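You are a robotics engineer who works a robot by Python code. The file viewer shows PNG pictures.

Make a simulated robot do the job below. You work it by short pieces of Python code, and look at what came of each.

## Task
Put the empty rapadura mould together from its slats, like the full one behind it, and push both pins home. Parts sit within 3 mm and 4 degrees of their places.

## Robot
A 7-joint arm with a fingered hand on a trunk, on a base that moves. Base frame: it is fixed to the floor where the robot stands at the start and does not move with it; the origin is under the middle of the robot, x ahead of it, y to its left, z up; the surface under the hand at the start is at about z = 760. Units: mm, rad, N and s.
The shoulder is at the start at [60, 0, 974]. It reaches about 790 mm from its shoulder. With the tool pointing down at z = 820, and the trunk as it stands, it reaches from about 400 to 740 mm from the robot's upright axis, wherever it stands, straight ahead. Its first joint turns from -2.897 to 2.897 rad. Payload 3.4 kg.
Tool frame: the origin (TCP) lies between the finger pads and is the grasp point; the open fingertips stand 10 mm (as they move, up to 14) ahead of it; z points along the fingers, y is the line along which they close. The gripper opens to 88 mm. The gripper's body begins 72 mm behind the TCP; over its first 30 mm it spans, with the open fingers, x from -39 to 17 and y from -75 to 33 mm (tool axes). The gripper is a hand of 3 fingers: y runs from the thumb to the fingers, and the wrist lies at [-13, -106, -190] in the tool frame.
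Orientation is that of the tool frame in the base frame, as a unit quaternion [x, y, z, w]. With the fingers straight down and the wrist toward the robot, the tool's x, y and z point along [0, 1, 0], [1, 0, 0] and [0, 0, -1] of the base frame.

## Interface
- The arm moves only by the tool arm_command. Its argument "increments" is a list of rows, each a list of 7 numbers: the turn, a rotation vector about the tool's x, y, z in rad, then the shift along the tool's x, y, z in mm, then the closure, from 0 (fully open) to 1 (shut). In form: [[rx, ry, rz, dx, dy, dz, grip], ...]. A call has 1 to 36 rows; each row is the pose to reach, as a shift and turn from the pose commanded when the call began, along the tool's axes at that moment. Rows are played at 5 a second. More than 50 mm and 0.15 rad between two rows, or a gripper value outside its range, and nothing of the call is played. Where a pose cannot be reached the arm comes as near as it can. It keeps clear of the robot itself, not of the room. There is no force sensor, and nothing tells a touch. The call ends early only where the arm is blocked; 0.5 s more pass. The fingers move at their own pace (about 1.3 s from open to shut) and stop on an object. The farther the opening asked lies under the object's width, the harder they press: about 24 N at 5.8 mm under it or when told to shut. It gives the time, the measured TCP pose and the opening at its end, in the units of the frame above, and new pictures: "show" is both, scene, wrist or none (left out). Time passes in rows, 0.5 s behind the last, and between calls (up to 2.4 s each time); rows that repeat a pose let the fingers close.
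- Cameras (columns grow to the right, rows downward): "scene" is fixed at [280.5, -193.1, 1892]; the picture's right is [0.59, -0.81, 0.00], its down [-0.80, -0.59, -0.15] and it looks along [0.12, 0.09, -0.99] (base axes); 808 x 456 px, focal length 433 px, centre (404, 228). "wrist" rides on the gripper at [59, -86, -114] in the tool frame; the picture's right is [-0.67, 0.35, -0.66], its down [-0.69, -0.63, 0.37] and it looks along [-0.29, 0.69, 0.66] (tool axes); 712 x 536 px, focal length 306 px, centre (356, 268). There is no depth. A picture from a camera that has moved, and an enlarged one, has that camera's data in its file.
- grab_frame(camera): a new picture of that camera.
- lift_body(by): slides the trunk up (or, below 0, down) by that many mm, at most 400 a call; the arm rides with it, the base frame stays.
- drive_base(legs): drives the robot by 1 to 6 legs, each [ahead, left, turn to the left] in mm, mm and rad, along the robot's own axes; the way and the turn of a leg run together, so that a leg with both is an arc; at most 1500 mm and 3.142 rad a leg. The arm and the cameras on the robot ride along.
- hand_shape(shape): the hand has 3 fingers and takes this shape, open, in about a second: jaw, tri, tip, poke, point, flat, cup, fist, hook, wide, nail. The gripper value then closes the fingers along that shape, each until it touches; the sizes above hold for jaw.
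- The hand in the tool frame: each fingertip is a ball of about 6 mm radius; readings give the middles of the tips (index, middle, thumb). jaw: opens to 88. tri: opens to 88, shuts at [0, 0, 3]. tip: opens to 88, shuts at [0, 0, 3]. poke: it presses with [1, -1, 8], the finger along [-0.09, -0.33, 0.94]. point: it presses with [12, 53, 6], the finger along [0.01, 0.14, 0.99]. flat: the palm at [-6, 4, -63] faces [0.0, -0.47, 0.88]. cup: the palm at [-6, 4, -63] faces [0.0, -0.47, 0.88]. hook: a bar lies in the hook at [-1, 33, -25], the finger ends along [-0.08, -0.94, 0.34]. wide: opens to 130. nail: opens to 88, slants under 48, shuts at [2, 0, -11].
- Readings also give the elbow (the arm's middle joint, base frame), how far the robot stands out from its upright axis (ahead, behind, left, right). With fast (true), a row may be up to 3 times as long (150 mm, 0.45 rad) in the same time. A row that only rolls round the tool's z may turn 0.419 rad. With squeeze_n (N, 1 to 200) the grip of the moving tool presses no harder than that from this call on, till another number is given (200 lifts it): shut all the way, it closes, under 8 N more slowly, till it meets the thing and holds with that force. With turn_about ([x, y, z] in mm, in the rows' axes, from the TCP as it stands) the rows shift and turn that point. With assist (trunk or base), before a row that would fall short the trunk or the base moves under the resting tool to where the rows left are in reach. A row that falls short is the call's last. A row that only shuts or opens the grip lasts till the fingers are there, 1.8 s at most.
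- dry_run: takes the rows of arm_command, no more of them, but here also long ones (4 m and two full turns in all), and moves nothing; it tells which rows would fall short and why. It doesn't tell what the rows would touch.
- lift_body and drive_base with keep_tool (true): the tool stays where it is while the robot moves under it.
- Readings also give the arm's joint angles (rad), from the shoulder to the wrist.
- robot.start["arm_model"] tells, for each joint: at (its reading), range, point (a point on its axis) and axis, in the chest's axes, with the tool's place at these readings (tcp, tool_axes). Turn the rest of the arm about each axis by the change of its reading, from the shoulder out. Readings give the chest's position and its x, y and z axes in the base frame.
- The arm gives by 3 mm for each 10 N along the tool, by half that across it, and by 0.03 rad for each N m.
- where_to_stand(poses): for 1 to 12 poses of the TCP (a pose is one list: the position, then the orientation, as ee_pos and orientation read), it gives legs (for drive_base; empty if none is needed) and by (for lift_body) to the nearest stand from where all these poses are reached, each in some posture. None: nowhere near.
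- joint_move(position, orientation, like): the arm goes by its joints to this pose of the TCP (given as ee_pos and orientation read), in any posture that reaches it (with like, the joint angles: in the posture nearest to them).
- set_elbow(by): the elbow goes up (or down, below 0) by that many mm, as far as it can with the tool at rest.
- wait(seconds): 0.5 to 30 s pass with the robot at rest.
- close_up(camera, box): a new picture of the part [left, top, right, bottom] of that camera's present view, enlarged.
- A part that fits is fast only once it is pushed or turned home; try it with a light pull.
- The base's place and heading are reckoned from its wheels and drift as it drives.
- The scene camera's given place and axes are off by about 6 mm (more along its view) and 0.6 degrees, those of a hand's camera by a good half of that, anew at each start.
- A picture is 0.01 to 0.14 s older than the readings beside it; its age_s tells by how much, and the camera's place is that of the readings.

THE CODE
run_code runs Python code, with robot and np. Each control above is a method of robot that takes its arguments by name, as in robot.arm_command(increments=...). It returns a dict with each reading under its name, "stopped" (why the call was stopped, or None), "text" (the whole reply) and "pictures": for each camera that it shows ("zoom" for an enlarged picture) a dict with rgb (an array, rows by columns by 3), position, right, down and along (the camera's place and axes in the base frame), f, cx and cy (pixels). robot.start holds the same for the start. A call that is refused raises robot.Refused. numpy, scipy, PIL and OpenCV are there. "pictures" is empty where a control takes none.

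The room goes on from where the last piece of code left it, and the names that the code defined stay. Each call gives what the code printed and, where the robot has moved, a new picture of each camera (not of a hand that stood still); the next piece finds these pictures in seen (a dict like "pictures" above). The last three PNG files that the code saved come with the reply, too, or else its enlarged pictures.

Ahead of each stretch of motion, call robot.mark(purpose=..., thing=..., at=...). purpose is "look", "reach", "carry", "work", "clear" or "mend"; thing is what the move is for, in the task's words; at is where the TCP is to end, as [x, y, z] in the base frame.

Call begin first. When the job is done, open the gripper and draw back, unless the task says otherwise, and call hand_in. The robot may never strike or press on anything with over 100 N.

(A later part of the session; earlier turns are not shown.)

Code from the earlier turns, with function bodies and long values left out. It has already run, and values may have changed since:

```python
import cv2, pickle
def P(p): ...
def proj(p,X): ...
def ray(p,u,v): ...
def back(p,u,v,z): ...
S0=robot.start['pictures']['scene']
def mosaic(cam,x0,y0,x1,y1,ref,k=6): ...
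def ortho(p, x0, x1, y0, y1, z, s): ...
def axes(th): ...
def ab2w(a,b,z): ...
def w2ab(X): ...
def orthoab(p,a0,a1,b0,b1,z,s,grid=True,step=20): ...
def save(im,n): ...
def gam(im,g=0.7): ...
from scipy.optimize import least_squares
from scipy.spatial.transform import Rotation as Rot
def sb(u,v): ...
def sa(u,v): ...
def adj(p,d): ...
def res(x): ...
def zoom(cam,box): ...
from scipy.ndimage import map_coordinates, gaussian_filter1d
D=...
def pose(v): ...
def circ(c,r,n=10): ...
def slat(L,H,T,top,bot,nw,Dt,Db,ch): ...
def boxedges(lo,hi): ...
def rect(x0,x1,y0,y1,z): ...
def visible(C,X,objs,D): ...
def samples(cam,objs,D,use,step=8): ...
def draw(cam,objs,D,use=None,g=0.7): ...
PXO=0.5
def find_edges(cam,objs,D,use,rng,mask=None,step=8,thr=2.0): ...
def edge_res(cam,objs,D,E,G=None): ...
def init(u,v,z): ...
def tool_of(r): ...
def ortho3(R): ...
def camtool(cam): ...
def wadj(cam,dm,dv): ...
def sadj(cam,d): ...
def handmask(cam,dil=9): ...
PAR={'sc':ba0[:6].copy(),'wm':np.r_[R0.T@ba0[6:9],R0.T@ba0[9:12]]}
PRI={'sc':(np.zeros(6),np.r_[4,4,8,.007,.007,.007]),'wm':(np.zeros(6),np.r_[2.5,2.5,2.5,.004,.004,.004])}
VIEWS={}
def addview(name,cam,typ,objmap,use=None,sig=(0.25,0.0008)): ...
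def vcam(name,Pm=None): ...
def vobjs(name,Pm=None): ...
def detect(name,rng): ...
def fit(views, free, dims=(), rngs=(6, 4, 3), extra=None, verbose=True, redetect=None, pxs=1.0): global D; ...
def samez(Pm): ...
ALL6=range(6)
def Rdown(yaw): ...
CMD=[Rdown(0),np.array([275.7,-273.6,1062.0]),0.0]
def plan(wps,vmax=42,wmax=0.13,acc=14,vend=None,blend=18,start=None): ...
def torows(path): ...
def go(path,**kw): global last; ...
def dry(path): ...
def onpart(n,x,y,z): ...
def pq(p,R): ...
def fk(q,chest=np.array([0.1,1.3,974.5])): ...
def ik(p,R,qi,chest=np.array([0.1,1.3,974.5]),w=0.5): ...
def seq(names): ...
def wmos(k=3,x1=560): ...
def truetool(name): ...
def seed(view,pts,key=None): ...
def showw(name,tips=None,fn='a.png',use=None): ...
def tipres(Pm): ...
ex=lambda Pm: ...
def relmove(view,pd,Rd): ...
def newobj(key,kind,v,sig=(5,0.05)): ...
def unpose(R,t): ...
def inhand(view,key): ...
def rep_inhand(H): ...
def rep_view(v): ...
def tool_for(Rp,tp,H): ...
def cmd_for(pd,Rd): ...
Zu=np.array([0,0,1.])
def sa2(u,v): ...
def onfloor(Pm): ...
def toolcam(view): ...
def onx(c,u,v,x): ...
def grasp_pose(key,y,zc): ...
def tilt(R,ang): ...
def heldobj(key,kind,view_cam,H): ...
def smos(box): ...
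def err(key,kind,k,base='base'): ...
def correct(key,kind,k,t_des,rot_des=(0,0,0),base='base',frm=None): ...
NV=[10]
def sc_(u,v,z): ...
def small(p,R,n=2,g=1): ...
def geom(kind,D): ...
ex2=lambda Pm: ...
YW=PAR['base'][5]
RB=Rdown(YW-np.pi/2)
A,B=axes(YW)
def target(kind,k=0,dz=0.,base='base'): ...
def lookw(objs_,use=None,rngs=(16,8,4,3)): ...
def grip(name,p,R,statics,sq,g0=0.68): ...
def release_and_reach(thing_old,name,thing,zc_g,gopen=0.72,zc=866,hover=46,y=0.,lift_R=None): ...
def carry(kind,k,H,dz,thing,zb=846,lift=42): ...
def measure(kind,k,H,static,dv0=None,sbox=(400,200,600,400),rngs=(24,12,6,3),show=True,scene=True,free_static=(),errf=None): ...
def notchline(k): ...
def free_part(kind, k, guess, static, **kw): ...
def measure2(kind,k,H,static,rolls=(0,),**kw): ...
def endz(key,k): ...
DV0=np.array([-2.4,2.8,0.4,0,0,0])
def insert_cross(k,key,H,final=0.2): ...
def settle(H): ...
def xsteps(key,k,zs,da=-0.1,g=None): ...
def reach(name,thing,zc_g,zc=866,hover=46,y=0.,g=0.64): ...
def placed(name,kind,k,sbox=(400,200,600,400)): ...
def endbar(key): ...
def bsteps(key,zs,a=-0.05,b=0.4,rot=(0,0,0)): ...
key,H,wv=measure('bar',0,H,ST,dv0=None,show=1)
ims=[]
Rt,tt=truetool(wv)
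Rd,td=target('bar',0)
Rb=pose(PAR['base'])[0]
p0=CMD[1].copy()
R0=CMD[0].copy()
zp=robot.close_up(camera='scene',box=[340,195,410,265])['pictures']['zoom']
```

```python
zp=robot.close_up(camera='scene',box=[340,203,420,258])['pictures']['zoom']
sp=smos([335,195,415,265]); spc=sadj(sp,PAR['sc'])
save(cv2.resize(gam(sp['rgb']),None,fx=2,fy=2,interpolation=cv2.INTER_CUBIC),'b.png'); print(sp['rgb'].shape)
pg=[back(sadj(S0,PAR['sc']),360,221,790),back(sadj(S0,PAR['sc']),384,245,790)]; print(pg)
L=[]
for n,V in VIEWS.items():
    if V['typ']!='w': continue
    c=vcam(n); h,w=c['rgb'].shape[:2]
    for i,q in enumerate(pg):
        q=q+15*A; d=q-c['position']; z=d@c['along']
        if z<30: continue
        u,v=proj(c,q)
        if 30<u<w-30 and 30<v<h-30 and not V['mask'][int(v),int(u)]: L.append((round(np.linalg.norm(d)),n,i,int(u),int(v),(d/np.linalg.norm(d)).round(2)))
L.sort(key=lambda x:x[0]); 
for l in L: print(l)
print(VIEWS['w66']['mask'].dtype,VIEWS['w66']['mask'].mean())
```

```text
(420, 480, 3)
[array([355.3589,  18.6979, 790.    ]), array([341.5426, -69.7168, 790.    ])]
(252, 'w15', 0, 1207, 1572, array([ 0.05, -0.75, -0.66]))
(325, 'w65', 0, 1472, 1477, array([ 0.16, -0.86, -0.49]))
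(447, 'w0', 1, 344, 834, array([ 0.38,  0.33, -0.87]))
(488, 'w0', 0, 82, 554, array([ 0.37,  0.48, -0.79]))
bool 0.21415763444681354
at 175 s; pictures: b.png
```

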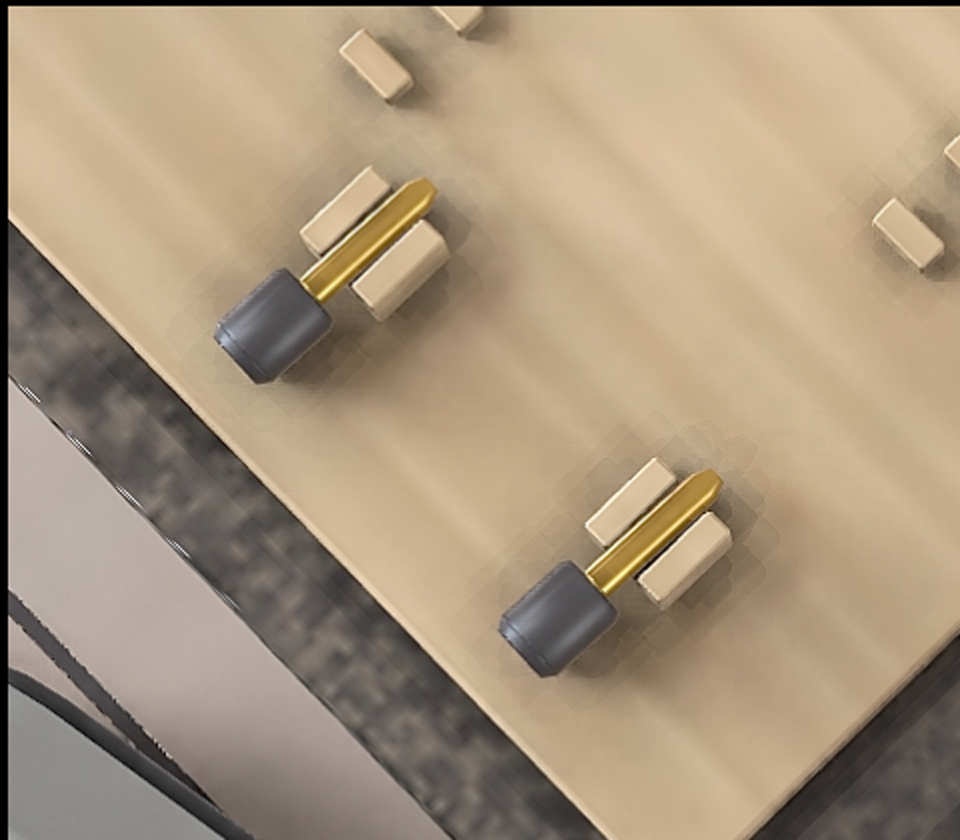

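```python
def crop(view,q,hw=150,s=3,g=0.7):
    c=vcam(view); u,v=proj(c,q); M=np.array([[s,0,-s*(u-hw)],[0,s,-s*(v-hw)]],float)
    return cv2.warpAffine(gam(c['rgb'],g),M,(int(2*hw*s),int(2*hw*s)),flags=cv2.INTER_CUBIC),(u-hw,v-hw,s)
ims=[crop('w15',pg[0]+15*A,150,2)[0],crop('w65',pg[0]+15*A,150,2)[0],crop('w66',pg[0]+15*A,150,2)[0]]
Rf,tf=pose(PAR['full']); qs=tf+Rf@np.array([-30,180,20.5])
ims2=[crop('w0',pg[0]+15*A,75,4)[0],crop('w0',pg[1]+15*A,75,4)[0],crop('w75',qs,75,4)[0]]
save(np.vstack([np.hstack(ims),np.hstack(ims2)]),'a.png')
```

```text
at 175 s; pictures: a.png
```

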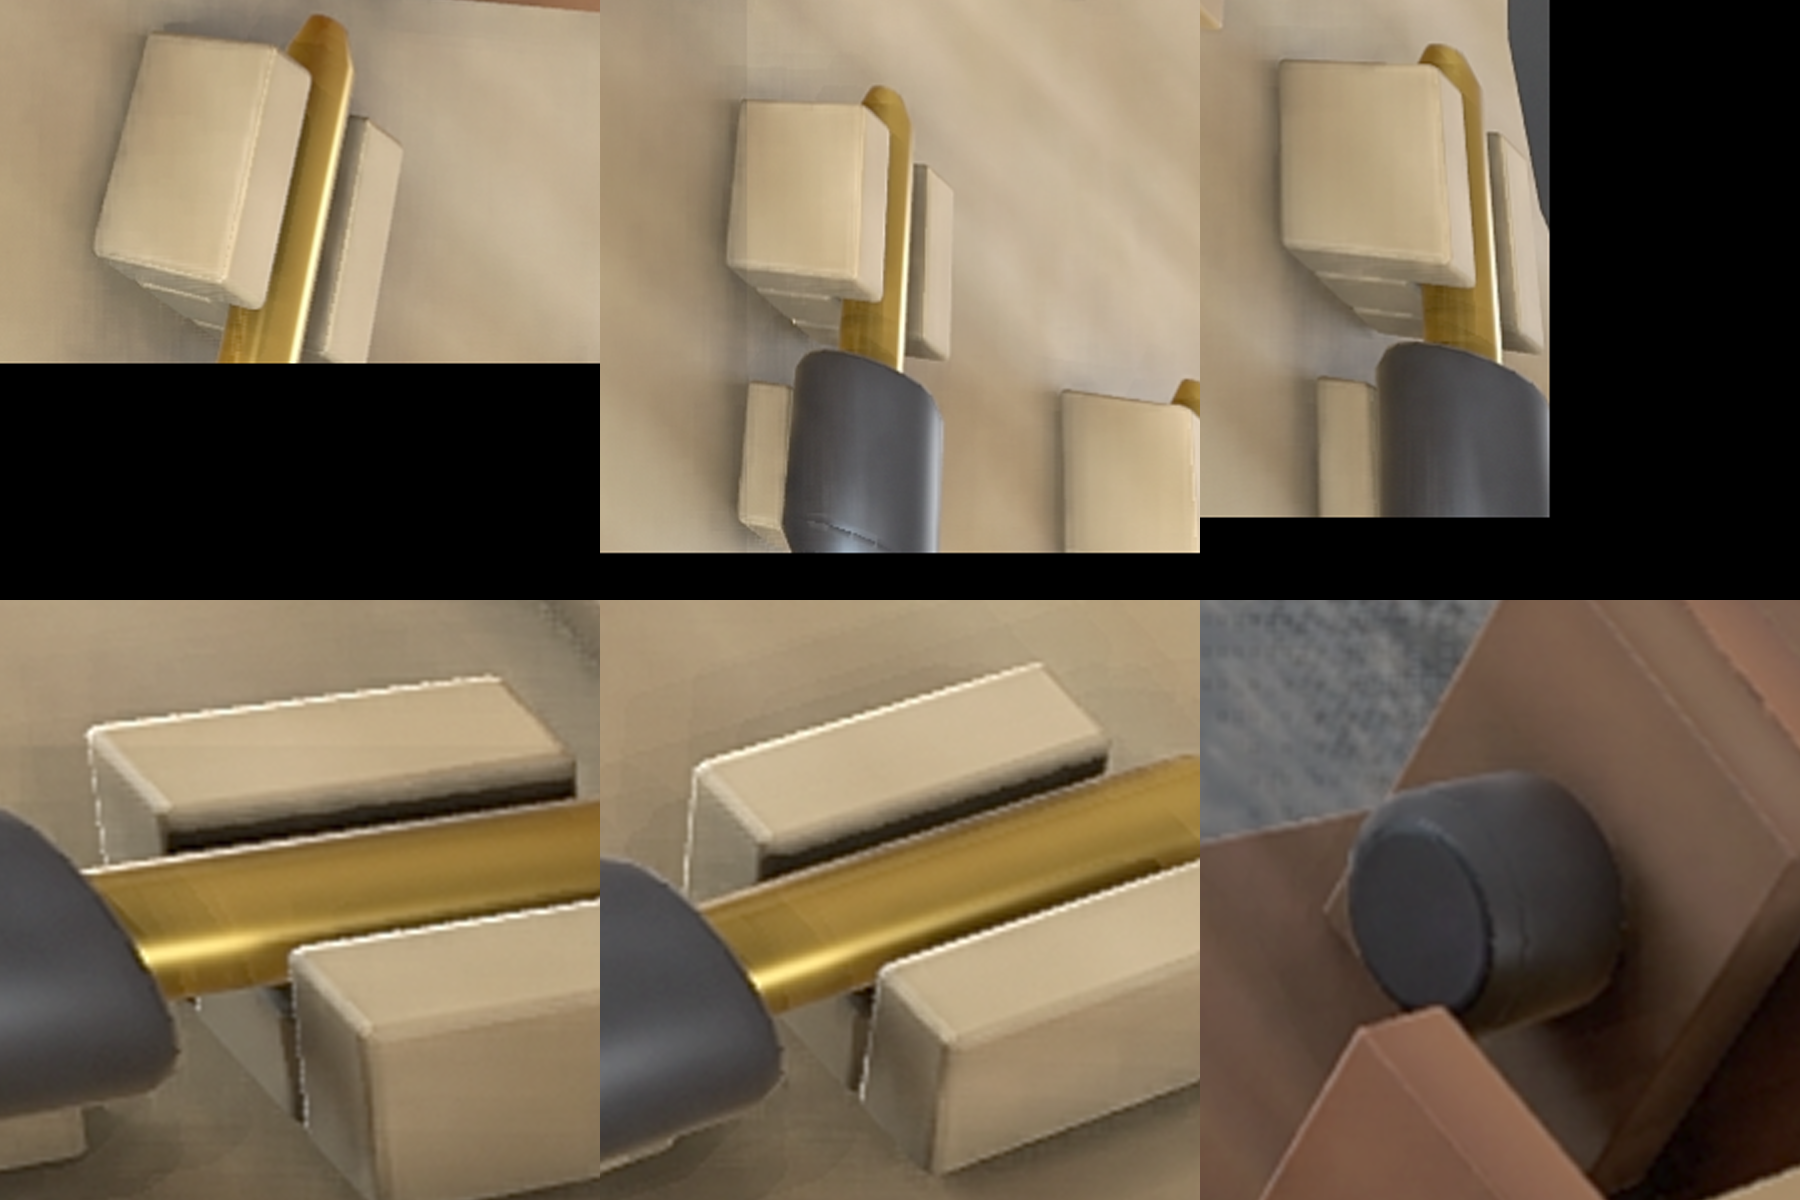

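```python
from scipy.spatial import ConvexHull
from matplotlib.path import Path as MPath
```

```text
Traceback (most recent call last):
  File "code99", line 2, in <module>
    from matplotlib.path import Path as MPath
ModuleNotFoundError: No module named 'matplotlib'
at 175 s; pictures: none, as the robot has not moved
```

```python
from scipy.spatial import ConvexHull
PD=dict(Lh=22.,Rh=9.,cr=2.0,cd=1.5,cf=1.0,Ls=36.,rs=4.0,Lt=5.,rt=2.2)
NA=72; AN=np.arange(NA)*2*np.pi/NA
def prof(d): return [np.array([[-d['Lh'],d['Rh']-d['cd']],[-d['Lh']+d['cr'],d['Rh']],[-d['cf'],d['Rh']],[0,d['Rh']-d['cf']]]),np.array([[0,d['rs']],[d['Ls']-d['Lt'],d['rs']],[d['Ls'],d['rt']]])]
def rings(pr): return np.stack([np.repeat(pr[:,0],NA),np.outer(pr[:,1],np.cos(AN)).ravel(),np.outer(pr[:,1],np.sin(AN)).ravel()],1)
def ppose(v): return Rot.from_euler('ZY',[v[3],v[4]]).as_matrix(),np.array(v[:3])   # v = x,y,z (shoulder), yaw, pitch(+ = tip down)
def outline(cam,v,d,step=7):
    R,t=ppose(v); out=[]; hulls=[]
    for bi,pr in enumerate(prof(d)):
        X=rings(pr); U=proj(cam,X@R.T+t); h=ConvexHull(U).vertices; hulls.append(U[h].astype(np.float32))
        cen=U[h].mean(0); acc=step/2
        for i,j in zip(h,np.roll(h,-1)):
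            if bi==1 and i<NA and j<NA: continue
            L=np.linalg.norm(U[j]-U[i]); tg=(U[j]-U[i])/max(L,1e-9); nr=np.array([tg[1],-tg[0]])
            if nr@(U[i]-cen)<0: nr=-nr
            while acc<L:
                s=acc/L; out.append((bi,i,j,s,U[i]+(U[j]-U[i])*s,nr,L)); acc+=step
            acc-=L
    return [o for o in out if cv2.pointPolygonTest(hulls[1-o[0]],tuple(map(float,o[4])),True)<-3],hulls
def pclass(rgb,bi):
    r,g,b=[float(x) for x in rgb]
    return (b>r*0.95 and r<135 and abs(g-r)<0.2*r+6) if bi==0 else (b<0.5*r and g>0.6*r)
def pedges(cam,v,d,rng,excl=(),occ=None,step=7):
    if 'fl' not in cam: cam['fl']=255*(cam['rgb'].astype(np.float32)/255)**0.6
    Hh,Ww=cam['rgb'].shape[:2]; res=[]; offs=np.arange(-rng-3,rng+3.01,0.5); R,t=ppose(v); XX=[rings(pr) for pr in prof(d)]
    for bi,i,j,s,u,nr,L in outline(cam,v,d,step)[0]:
        if min(u)<rng+10 or u[0]>Ww-rng-10 or u[1]>Hh-rng-10: continue
        if any(cv2.pointPolygonTest(np.array(e,np.float32),tuple(map(float,u)),False)>0 for e in excl): continue
        if occ is not None and not visible(cam['position'],((XX[bi][i]*(1-s)+XX[bi][j]*s)@R.T+t)[None],occ,D)[0]: continue
        tg=np.array([-nr[1],nr[0]]); al=np.linspace(-2,2,5)
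        G=(u+al[:,None,None]*tg+offs[None,:,None]*nr-PXO).astype(np.float32)
        pr=cv2.remap(cam['fl'],G[...,0],G[...,1],cv2.INTER_LINEAR).mean(0); raw=255*(pr/255)**(1/0.6)
        g=np.linalg.norm(gaussian_filter1d(pr,2.0,axis=0,order=1),axis=1)*2
        sc=g*np.exp(-0.5*(offs/(rng*0.8))**2); sc[:6]=0; sc[-6:]=0
        pk=np.r_[False,(g[1:-1]>=g[:-2])&(g[1:-1]>=g[2:]),False]; sc[~pk]=0
        for k_ in np.argsort(-sc)[:3]:
            if sc[k_]<=0 or g[k_]<2.5: break
            if pclass(raw[k_-6],bi) and not pclass(raw[k_+6],bi):
                o=offs[k_]+0.25*(g[k_-1]-g[k_+1])/(g[k_-1]-2*g[k_]+g[k_+1]-1e-9); res.append((bi,i,j,s,u+o*nr,nr)); break
    return [np.array([r_[i] for r_ in res]) for i in range(6)] if res else None
def pres(cam,v,d,E):
    if E is None: return np.zeros(0)
    R,t=ppose(v); XX=[rings(pr) for pr in prof(d)]; off=np.array([0,len(XX[0])])[E[0]]; XA=np.concatenate(XX)
    X=XA[E[1]+off]*(1-E[3][:,None])+XA[E[2]+off]*E[3][:,None]
    return ((proj(cam,X@R.T+t)-E[4])*E[5]).sum(1)
PIN={}
def pfit(obs,names,dims=(),rngs=(10,5,3),prior=None,excl={},occ=None):
    """obs: list of (cam, pin name, tag)"""
    global PD
    for rng in rngs:
        Es=[pedges(c,PIN[n],PD,rng,excl.get(tag,()),occ) for c,n,tag in obs]
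        x0=np.r_[np.concatenate([PIN[n] for n in names]),[PD[k_] for k_ in dims]]
        def un(x):
            d=dict(PD); d.update(zip(dims,x[5*len(names):])); P_=dict(PIN); P_.update({n:x[5*i:5*i+5] for i,n in enumerate(names)}); return P_,d
        def f(x):
            P_,d=un(x); e=np.concatenate([pres(c,P_[n],d,E) for (c,n,tag),E in zip(obs,Es)]); cc=max(1.0,rng/4); f.n=len(e)
            e=np.sign(e)*cc*np.sqrt(np.log1p((e/cc)**2))
            return np.r_[e,(x[5*len(names):]-x0[5*len(names):])/1.0,(x[:5*len(names)]-x0[:5*len(names)])/np.tile([10,10,10,.2,.2],len(names)),prior(P_) if prior else []]
        r=least_squares(f,x0,x_scale='jac'); P_,PD=un(r.x); PIN.update(P_)
    pfit.sd=np.sqrt(np.diag(np.linalg.inv(r.jac.T@r.jac))); pfit.E=Es
    print('n',[0 if E is None else len(E[0]) for E in Es],'rms',np.sqrt(np.mean(r.fun[:f.n]**2)).round(2),'sd',pfit.sd.round(3))
def pdraw(cam,v,E=None,hw=150,s=2.,g=0.7,extra=None):
    R,t=ppose(v); u,w_=proj(cam,t+6*R[:,0]); M=np.array([[s,0,-s*(u-hw)],[0,s,-s*(w_-hw)]],float)
    im=cv2.warpAffine(gam(cam['rgb'],g) if extra is None else extra,M,(int(2*hw*s),int(2*hw*s)),flags=cv2.INTER_CUBIC)
    T_=lambda U:(((U-PXO)*s+M[:,2])*16).astype(np.int32)
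    for h in outline(cam,v,PD)[1]: cv2.polylines(im,[T_(h)],True,(0,255,0),1,cv2.LINE_AA,4)
    if E is not None:
        for q in T_(E[4]): cv2.circle(im,tuple(map(int,q)),24,(255,0,0),-1,cv2.LINE_AA,4)
    return im
for i,(u,v) in enumerate([(312/2,290/2),(598/2,582/2)]):
    PIN[f'p{i}']=np.r_[back(spc,u,v,788),YW,0]
print(PIN)
obs=[(spc,'p0','s'),(spc,'p1','s'),(vcam('w15'),'p0','w15'),(vcam('w65'),'p0','w65'),(vcam('w0'),'p0','w0'),(vcam('w0'),'p1','w0')]
hws=[75,75,150,150,170,170]
def sheet(obs,Es=None,hws=hws):
    ims=[cv2.resize(pdraw(c,PIN[n],None if Es is None else Es[i],hws[i],300/hws[i]),(600,600)) for i,(c,n,t) in enumerate(obs)]
    while len(ims)%3: ims.append(ims[0]*0)
    return np.vstack([np.hstack(ims[i:i+3]) for i in range(0,len(ims),3)])
save(sheet(obs),'a.png')
```

```text
{'p0': array([360.9304,  19.8824, 788.    ,  -0.169 ,   0.    ]), 'p1': array([346.0765, -68.9176, 788.    ,  -0.169 ,   0.    ])}
at 175 s; pictures: a.png
```

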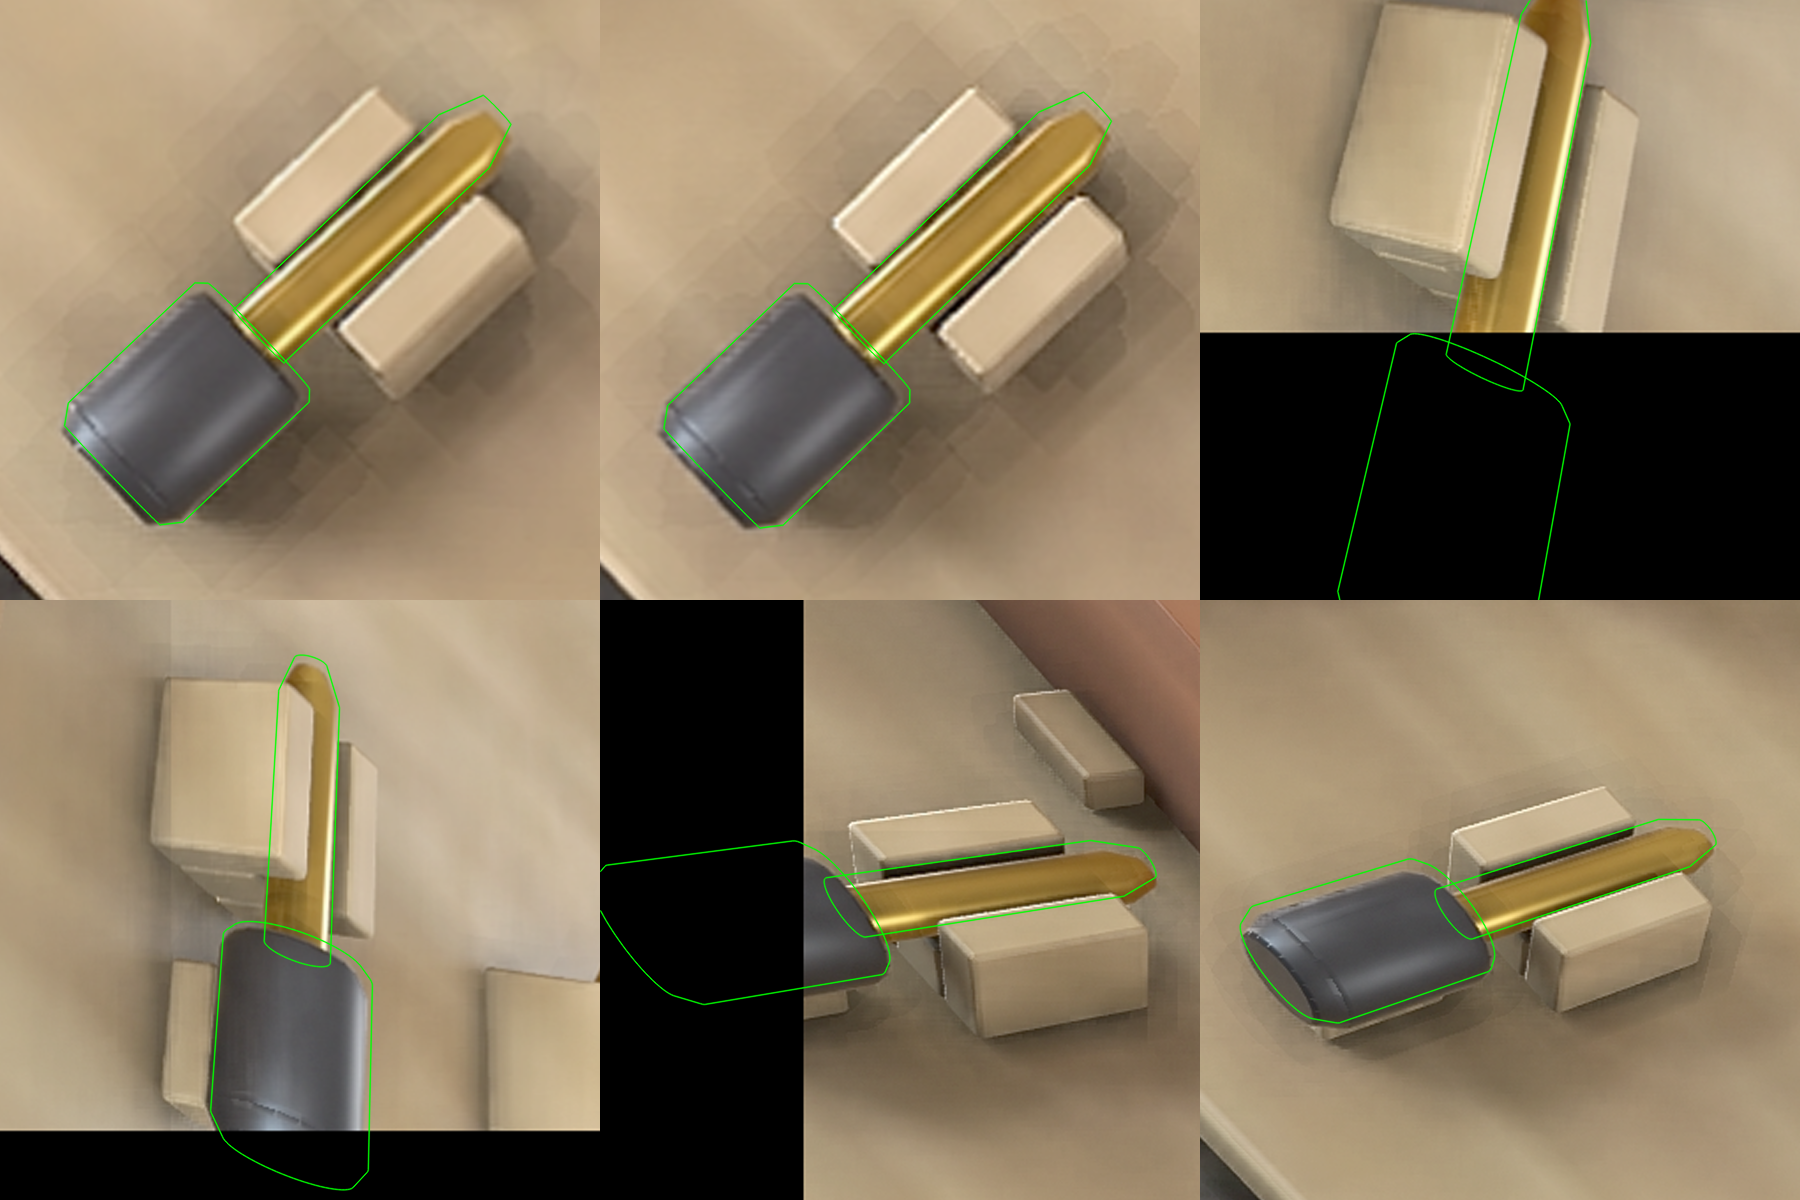

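```python
PD.update(Rh=8.5,rs=3.7,Ls=35.5,cr=3.0,cd=1.5,cf=0.8)
pfit(obs,['p0','p1'],dims=('Lh','Rh','Ls','rs','Lt','rt','cr','cd'),rngs=(10,5,3),prior=lambda P_:[(P_['p0'][2]-P_['p1'][2])/0.1,(P_['p0'][4]-P_['p1'][4])/0.003])
print({k_:round(float(v),2) for k_,v in PD.items()}); print(PIN)
save(sheet(obs,pfit.E),'a.png')
```

```text
n [31, 36, 29, 37, 38, 43] rms 0.82 sd [0.153 0.067 0.098 0.003 0.005 0.167 0.078 0.134 0.004 0.005 0.233 0.069 0.207 0.036 0.476 0.157 0.463 0.678]
{'Lh': 22.39, 'Rh': 6.69, 'cr': 2.95, 'cd': 2.73, 'cf': 0.8, 'Ls': 35.33, 'rs': 3.54, 'Lt': 4.17, 'rt': 2.23}
{'p0': array([360.4847,  20.7516, 787.9808,  -0.1857,   0.005 ]), 'p1': array([345.4522, -68.6456, 787.9545,  -0.2078,   0.0043])}
at 175 s; pictures: a.png
```

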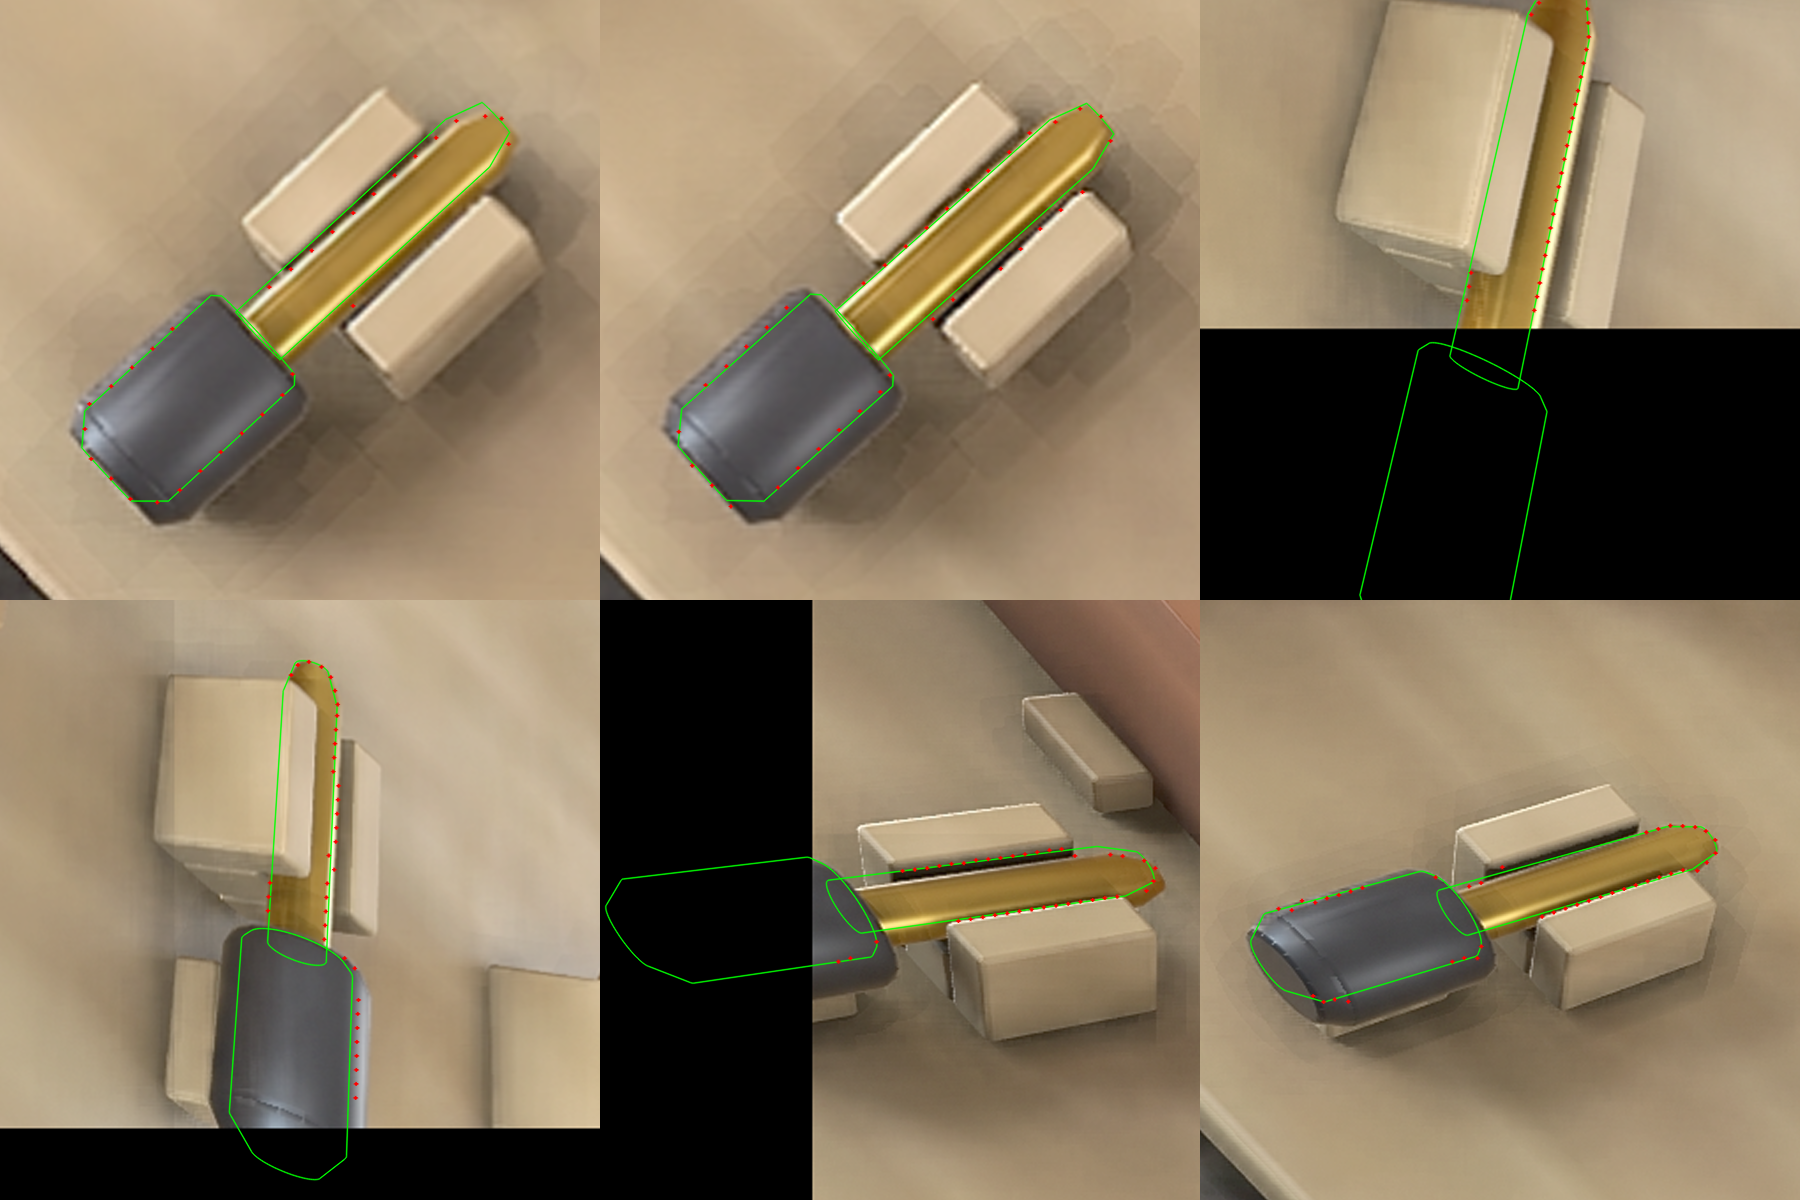

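```python
def pclass(rgb,bi):
    r,g,b=[float(x) for x in rgb]
    return (b>r*0.82 and r<150 and abs(g-r)<0.2*r+6) if bi==0 else ((b<0.45*r and g>0.55*r) or r>225)
PD.update(Lh=22.5,Rh=8.5,rs=3.75,Ls=35.3,cr=3.0,cd=1.5,cf=0.8,Lt=4.5,rt=2.2)
PIN['p0']=np.array([360.5,19.8,787.6,YW,0]); PIN['p1']=np.array([345.5,-69.,787.6,YW,0])
obs4=obs[:4]+[(vcam('w66'),'p0','w66')]
pfit(obs4,['p0','p1'],dims=('Lh','Rh','Ls','rs','Lt','rt','cr','cd'),rngs=(5,3,3),prior=lambda P_:[(P_['p0'][2]-P_['p1'][2])/0.1,(P_['p0'][4]-P_['p1'][4])/0.003])
print({k_:round(float(v),2) for k_,v in PD.items()}); print(PIN)
save(sheet(obs4+[obs[5]],pfit.E+[None]),'a.png')
```

```text
n [41, 40, 30, 28, 5] rms 0.59 sd [0.194 0.093 0.096 0.004 0.005 0.286 0.123 0.138 0.006 0.005 0.273 0.084 0.247 0.047 0.593 0.151 0.997 0.448]
{'Lh': 21.9, 'Rh': 8.02, 'cr': 2.58, 'cd': 0.43, 'cf': 0.8, 'Ls': 35.99, 'rs': 4.02, 'Lt': 6.7, 'rt': 2.15}
{'p0': array([360.0016,  19.6377, 787.7137,  -0.1854,   0.0192]), 'p1': array([344.8385, -69.1503, 787.7139,  -0.1915,   0.0192])}
at 175 s; pictures: a.png
```

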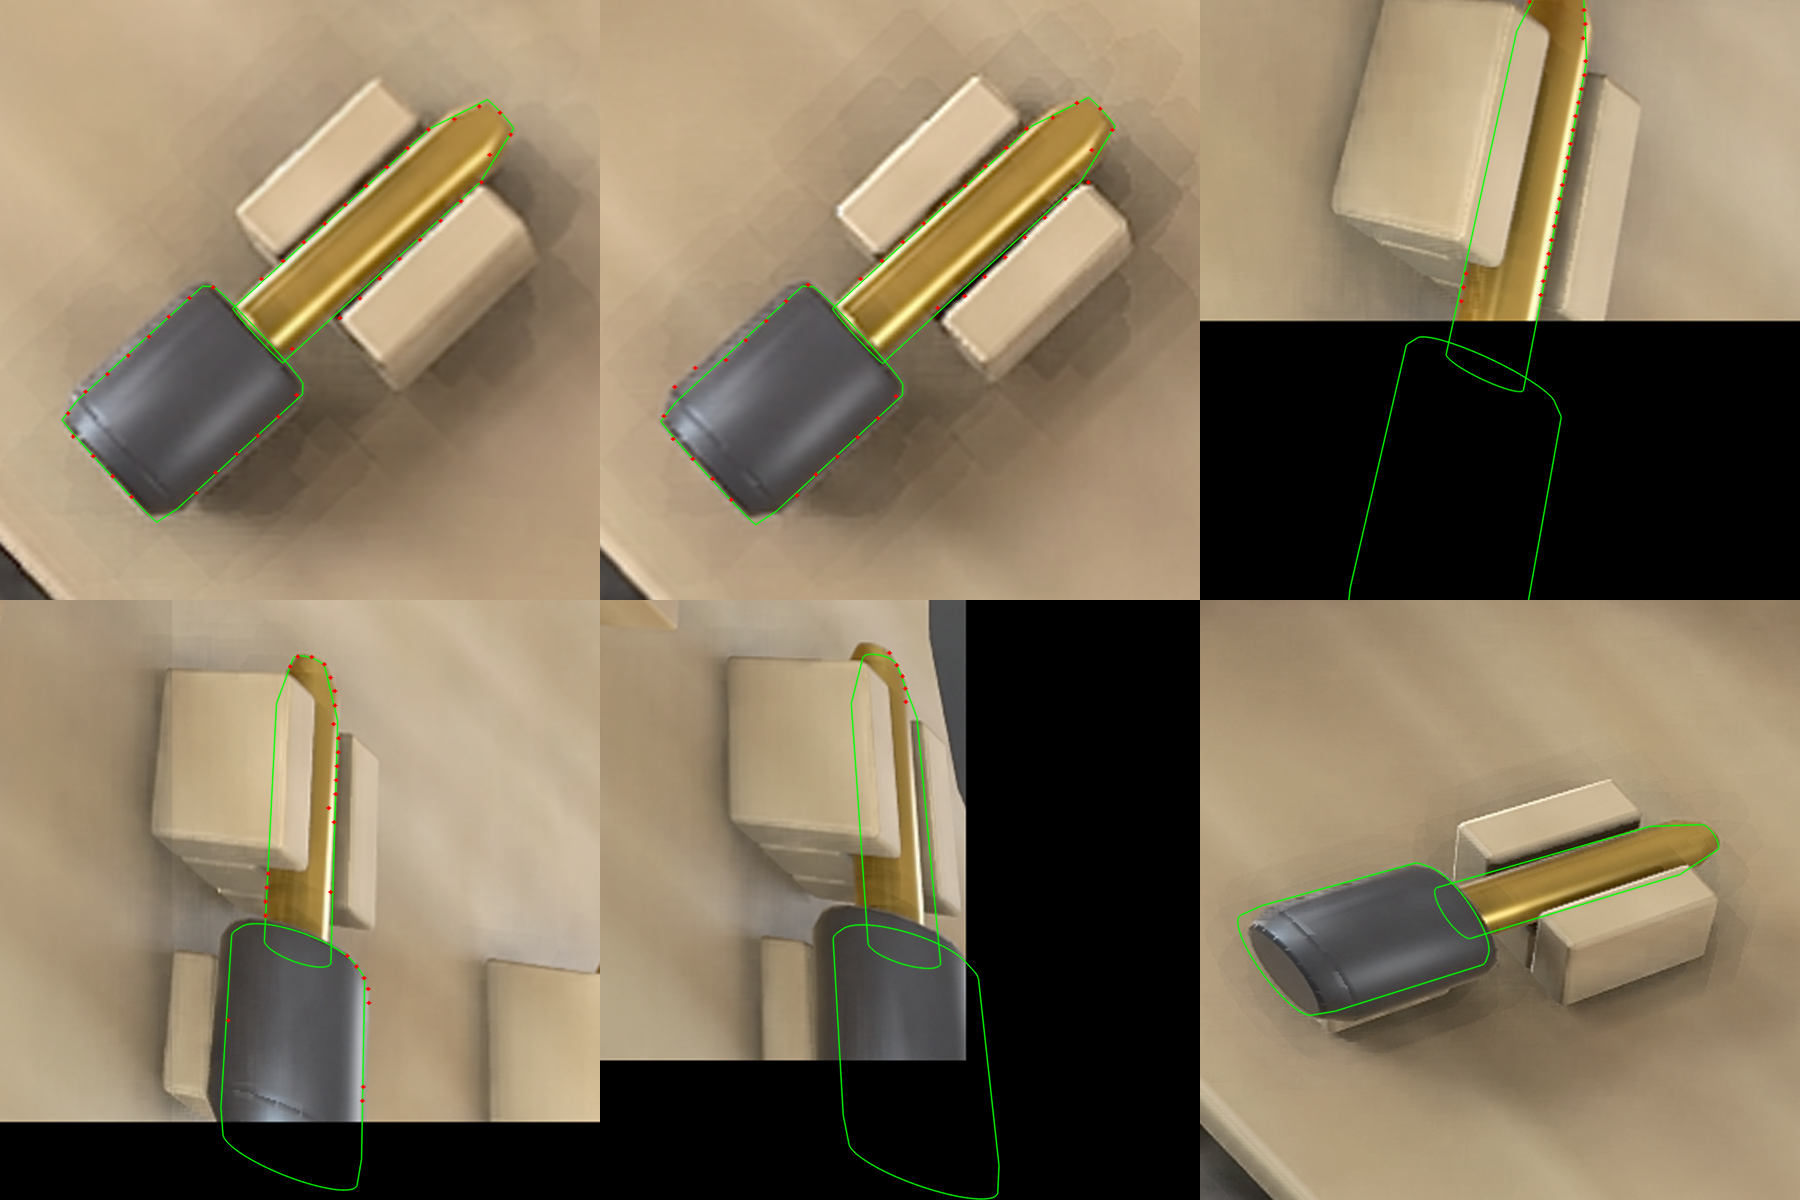

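```python
PD.update(Lh=22.0,Rh=8.7,rs=3.8,Ls=35.7,cr=3.0,cd=1.3,cf=0.8,Lt=5.5,rt=2.2)
for n in PIN: PIN[n][3:]=[YW,0]
XS=8.0; ZS=2.3
def pin_grasp(v,roll=0.):
    R,t=ppose(v); Rt=R@Rot.from_euler('x',roll).as_matrix()@np.diag([1,-1,-1.]); return t-Rt@np.array([XS,0,ZS]),Rt
def hole(s,gap=0.):
    Rb,tb=pose(PAR['base']); return np.r_[tb+Rb@np.array([-(D['cg']/2+D['ct'])-gap,s*D['cb'],D['hz']]),PAR['base'][5],0]
print(RB, pin_grasp(PIN['p1']), hole(-1), hole(1))
BIAS=[np.array([-0.8,0.0,0.4]),np.array([0.003,0,-0.001])]
p,R=cmd_for(*pin_grasp(PIN['p1'])); p0=CMD[1].copy(); zc=862
path=plan([(np.r_[p0[:2],zc],CMD[0],0.76),(np.r_[p[:2],zc],R,0.62),(p+38*Zu,R,0.62)],blend=[16,24],vmax=46,wmax=0.14)
print(len(path)); print(robot.dry_run(increments=torows(path))['text'])
pth=[(np.r_[p0[:2],zc],CMD[0],0.76),(np.r_[p[:2],zc],R,0.62),(p,R,0.62),(np.r_[p[:2],zc],R,1)]
for s,roll in((-1,0),(1,-0.22)):
    ph,Rh=pin_grasp(hole(s,38),roll); print(ph,Rh@np.array([0,0,-1.]))
    pp=pth+[(np.r_[ph[:2],zc],Rh,1),(ph,Rh,1),(ph+40*A,Rh,1)]
    print(robot.dry_run(increments=torows(pp))['text'])
p_,R_=pin_grasp(PIN['p0']); print(robot.dry_run(increments=torows(pth[:2]+[(p_,R_,0.6)]))['text'])
```

```text
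[[ 0.9857 -0.1682  0.    ]
 [-0.1682 -0.9857  0.    ]
 [ 0.      0.     -1.    ]] (array([336.9526, -67.8043, 790.0139]), array([[ 0.9857, -0.1682,  0.    ],
       [-0.1682, -0.9857,  0.    ],
       [ 0.    ,  0.    , -1.    ]])) [ 356.3699 -558.6041  803.7067   -0.1688    0.    ] [ 416.8433 -203.7197  803.7067   -0.1688    0.    ]
16
every row is in reach
fingertips at the last pose, as now bent (base frame): [[340.0, -88.0, 825.0], [326.0, -82.0, 825.0], [340.0, -53.0, 826.0]]
[ 311.0235 -550.877   806.0067] [0. 0. 1.]
every row is in reach
fingertips at the last pose, as now bent (base frame): [[352.0, -578.0, 804.0], [339.0, -572.0, 804.0], [353.0, -543.0, 805.0]]
[ 371.5813 -195.4977  805.9512] [0.0367 0.2151 0.9759]
every row is in reach
fingertips at the last pose, as now bent (base frame): [[413.0, -223.0, 808.0], [400.0, -217.0, 807.0], [414.0, -188.0, 801.0]]
every row is in reach
fingertips at the last pose, as now bent (base frame): [[354.0, 1.0, 788.0], [341.0, 7.0, 788.0], [355.0, 36.0, 789.0]]
at 175 s; pictures: scene, wrist
```

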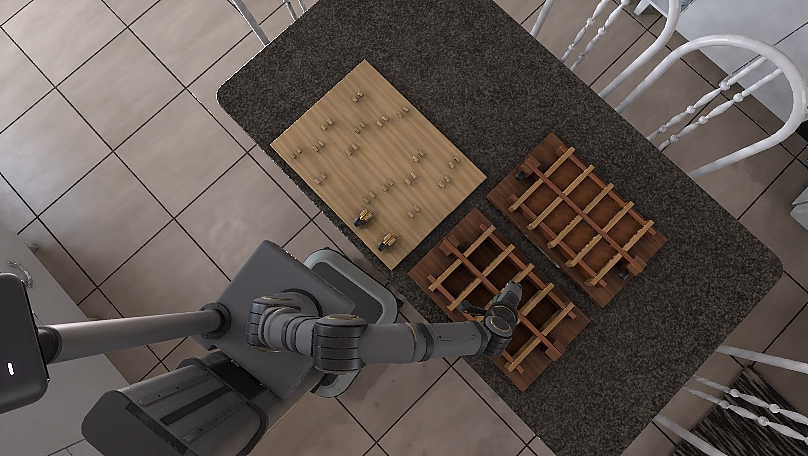

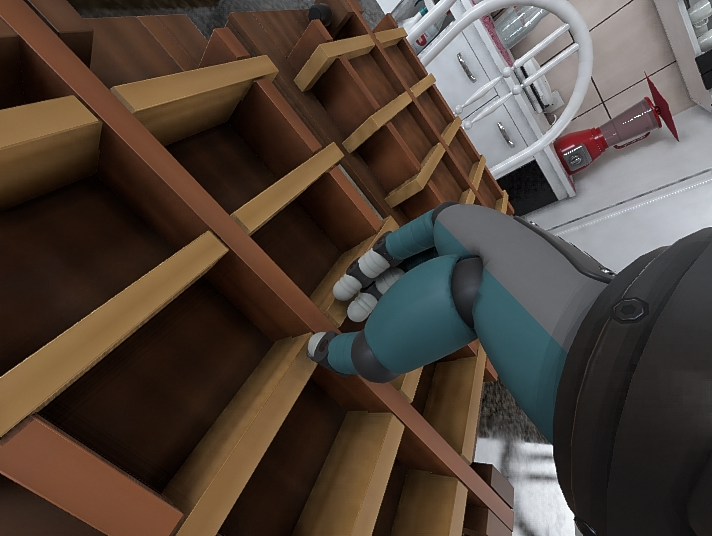

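```python
robot.mark(purpose='reach',thing='pin',at=[float(x) for x in p])
r=go(path)
def wview(objs_,dv0,fitv=True):
    NV[0]+=1; wv=f'w{NV[0]}'; addview(wv,wmos(),'w',objs_,sig=(1.0,0.002)); PAR['v_'+wv]=np.array(dv0,float); PRI['v_'+wv]=(np.array(dv0,float),PRI['v_'+wv][1])
    if fitv: fit([wv],{'v_'+wv:ALL6},rngs=(12,6,3)); rep_view(wv)
    return wv
print(PAR.get('tray'))
wv=wview(['base','full','pF','pN','c0','cm1','c1','cm2','c2','pB','tray'],DV0*0.5)
im=draw(vcam(wv),vobjs(wv),D)
for h in outline(vcam(wv),PIN['p1'],PD)[1]: cv2.polylines(im,[((h-PXO)*16).astype(np.int32)],True,(0,255,255),1,cv2.LINE_AA,4)
save(cv2.resize(im,None,fx=0.7,fy=0.7,interpolation=cv2.INTER_AREA),'a.png')
```

```text
rows 16 stopped None t 179.1 pos [337.  -68.7 828. ] meas-cmd [-0.75 -0.9   0.39] rot(mrad) [-4.8  2.7  1.9] w 33.1
 tips [[4.7, 21.8, 2.7], [-9.0, 21.4, 3.7], [-0.9, -24.3, 2.5]] q [-0.169, 0.087, -0.033, 2.344, -0.724, 1.063, 2.349] chest [-0.6, 1.0, 974.4] base [-3.5, 1.1, 0.001]
None
Traceback (most recent call last):
  File "code104", line 5, in wview
    if fitv: fit([wv],{'v_'+wv:ALL6},rngs=(12,6,3)); rep_view(wv)
             ~~~^^^^^^^^^^^^^^^^^^^^^^^^^^^^^^^^^^^
  File "code8", line 48, in fit
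    for v in (views if redetect is None else redetect): detect(v,rng)
                                                        ~~~~~~^^^^^^^
  File "code8", line 42, in detect
    V=VIEWS[name]; V['E']=find_edges(vcam(name),vobjs(name),D,V['use'],rng,V['mask'])
                                                ~~~~~^^^^^^
  File "code8", line 40, in vobjs
    Pm=Pm or PAR; return {n:(KIND[n],Pm[n]) for n in VIEWS[name]['objs']}
                             ~~~~^^^
KeyError: 'tray'
at 179 s; pictures: scene, wrist, 1536_zoom.png, 1537_zoom.png, 1538_zoom.png
```

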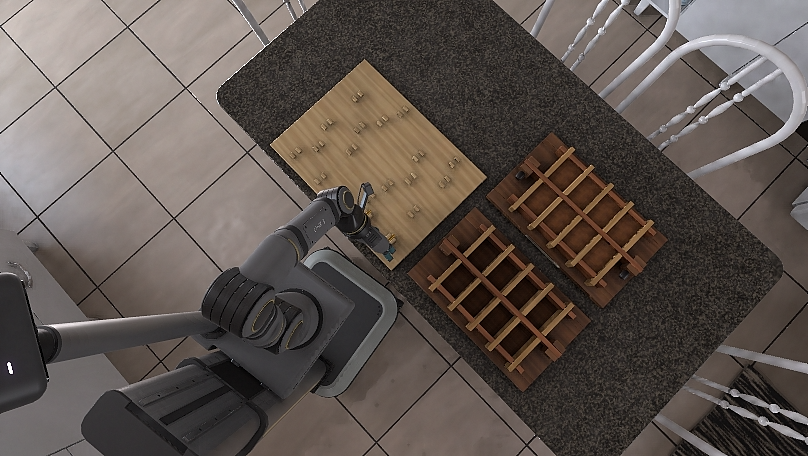

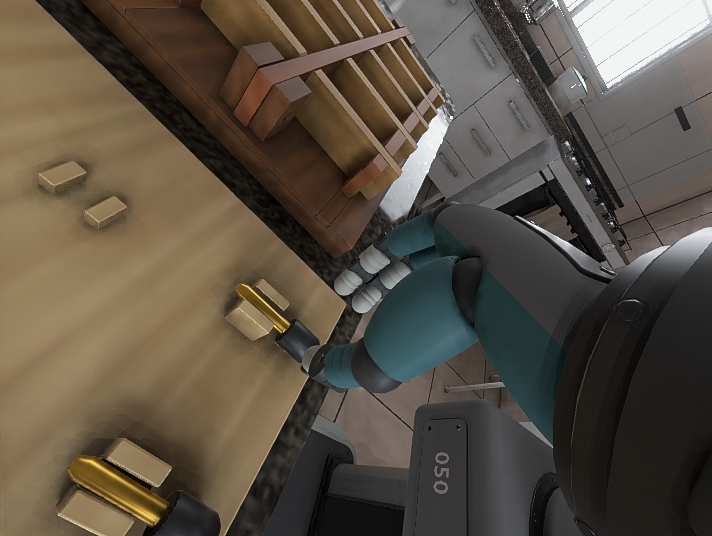

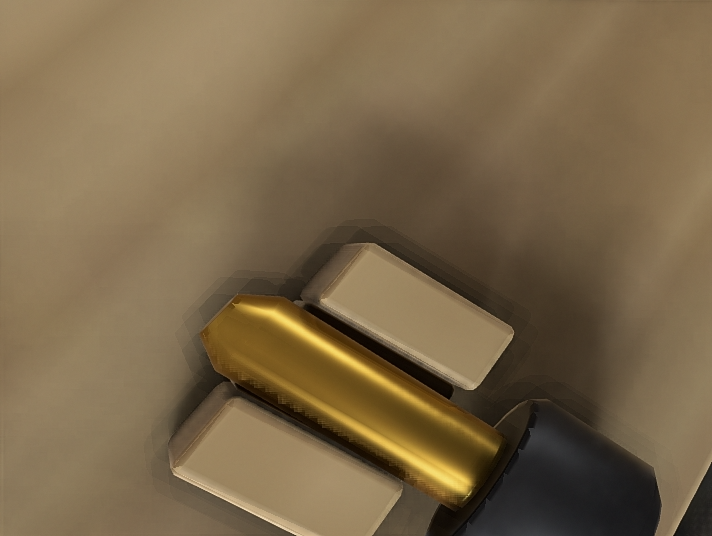

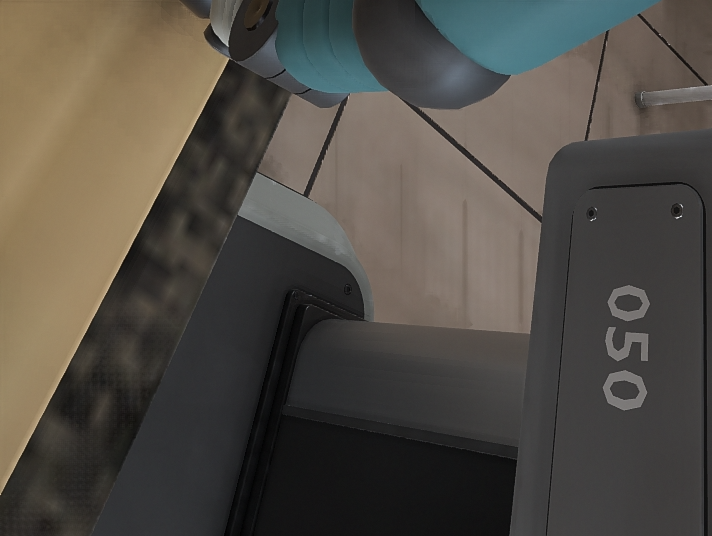

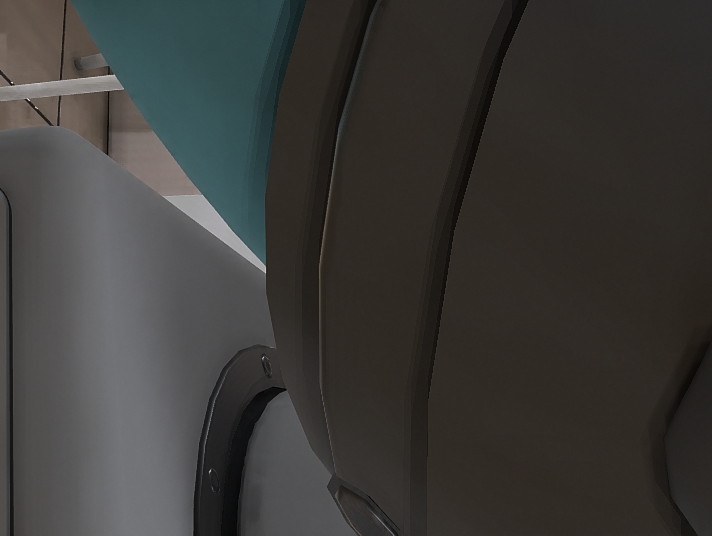

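```python
del VIEWS[f'w{NV[0]}']
MOULD=['base','pF','pN','c0','cm1','c1','cm2','c2','pB']
wv=wview(MOULD,DV0*0.5)
cw=vcam(wv)
obsw=[(cw,'p0','w'),(cw,'p1','w'),(spc,'p0','s'),(spc,'p1','s')]
pfit(obsw,['p0','p1'],dims=(),rngs=(14,7),prior=lambda P_:[(P_['p0'][2]-P_['p1'][2])/0.2,P_['p0'][4]/0.01,P_['p1'][4]/0.01])
pfit(obsw,['p0','p1'],dims=('Lh','Rh','Ls','rs','Lt','rt','cr','cd','cf'),rngs=(6,4,3),prior=lambda P_:[(P_['p0'][2]-P_['p1'][2])/0.2,P_['p0'][4]/0.01,P_['p1'][4]/0.01])
print({k_:round(float(v),2) for k_,v in PD.items()}); print(PIN)
save(sheet(obsw,pfit.E,[300,170,75,75]),'b.png')
save(cv2.resize(draw(vcam(wv),vobjs(wv),D),None,fx=0.7,fy=0.7,interpolation=cv2.INTER_AREA),'a.png')
```

```text
n 441 rms 0.64 med 0.42
 view w83 dv [-2.3836  2.9756  1.7469 -0.001  -0.0002 -0.0008] true-cmd [-2.23 -0.27 -0.  ] [-3.6  1.3  3. ]
n [82, 49, 42, 43] rms 1.43 sd [0.042 0.033 0.159 0.002 0.008 0.081 0.068 0.119 0.004 0.006]
n [81, 43, 43, 43] rms 0.7 sd [0.225 0.051 0.225 0.001 0.009 0.226 0.092 0.161 0.004 0.007 0.268 0.078 0.23  0.015 0.119 0.055 0.344 0.169 0.385]
{'Lh': 22.1, 'Rh': 8.82, 'cr': 2.68, 'cd': 1.64, 'cf': 1.81, 'Ls': 35.54, 'rs': 3.98, 'Lt': 3.77, 'rt': 2.14}
{'p0': array([360.0432,  20.2645, 786.9627,  -0.1952,   0.0035]), 'p1': array([344.9582, -68.7277, 787.0107,  -0.204 ,   0.0099])}
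at 179 s; pictures: b.png, a.png
```

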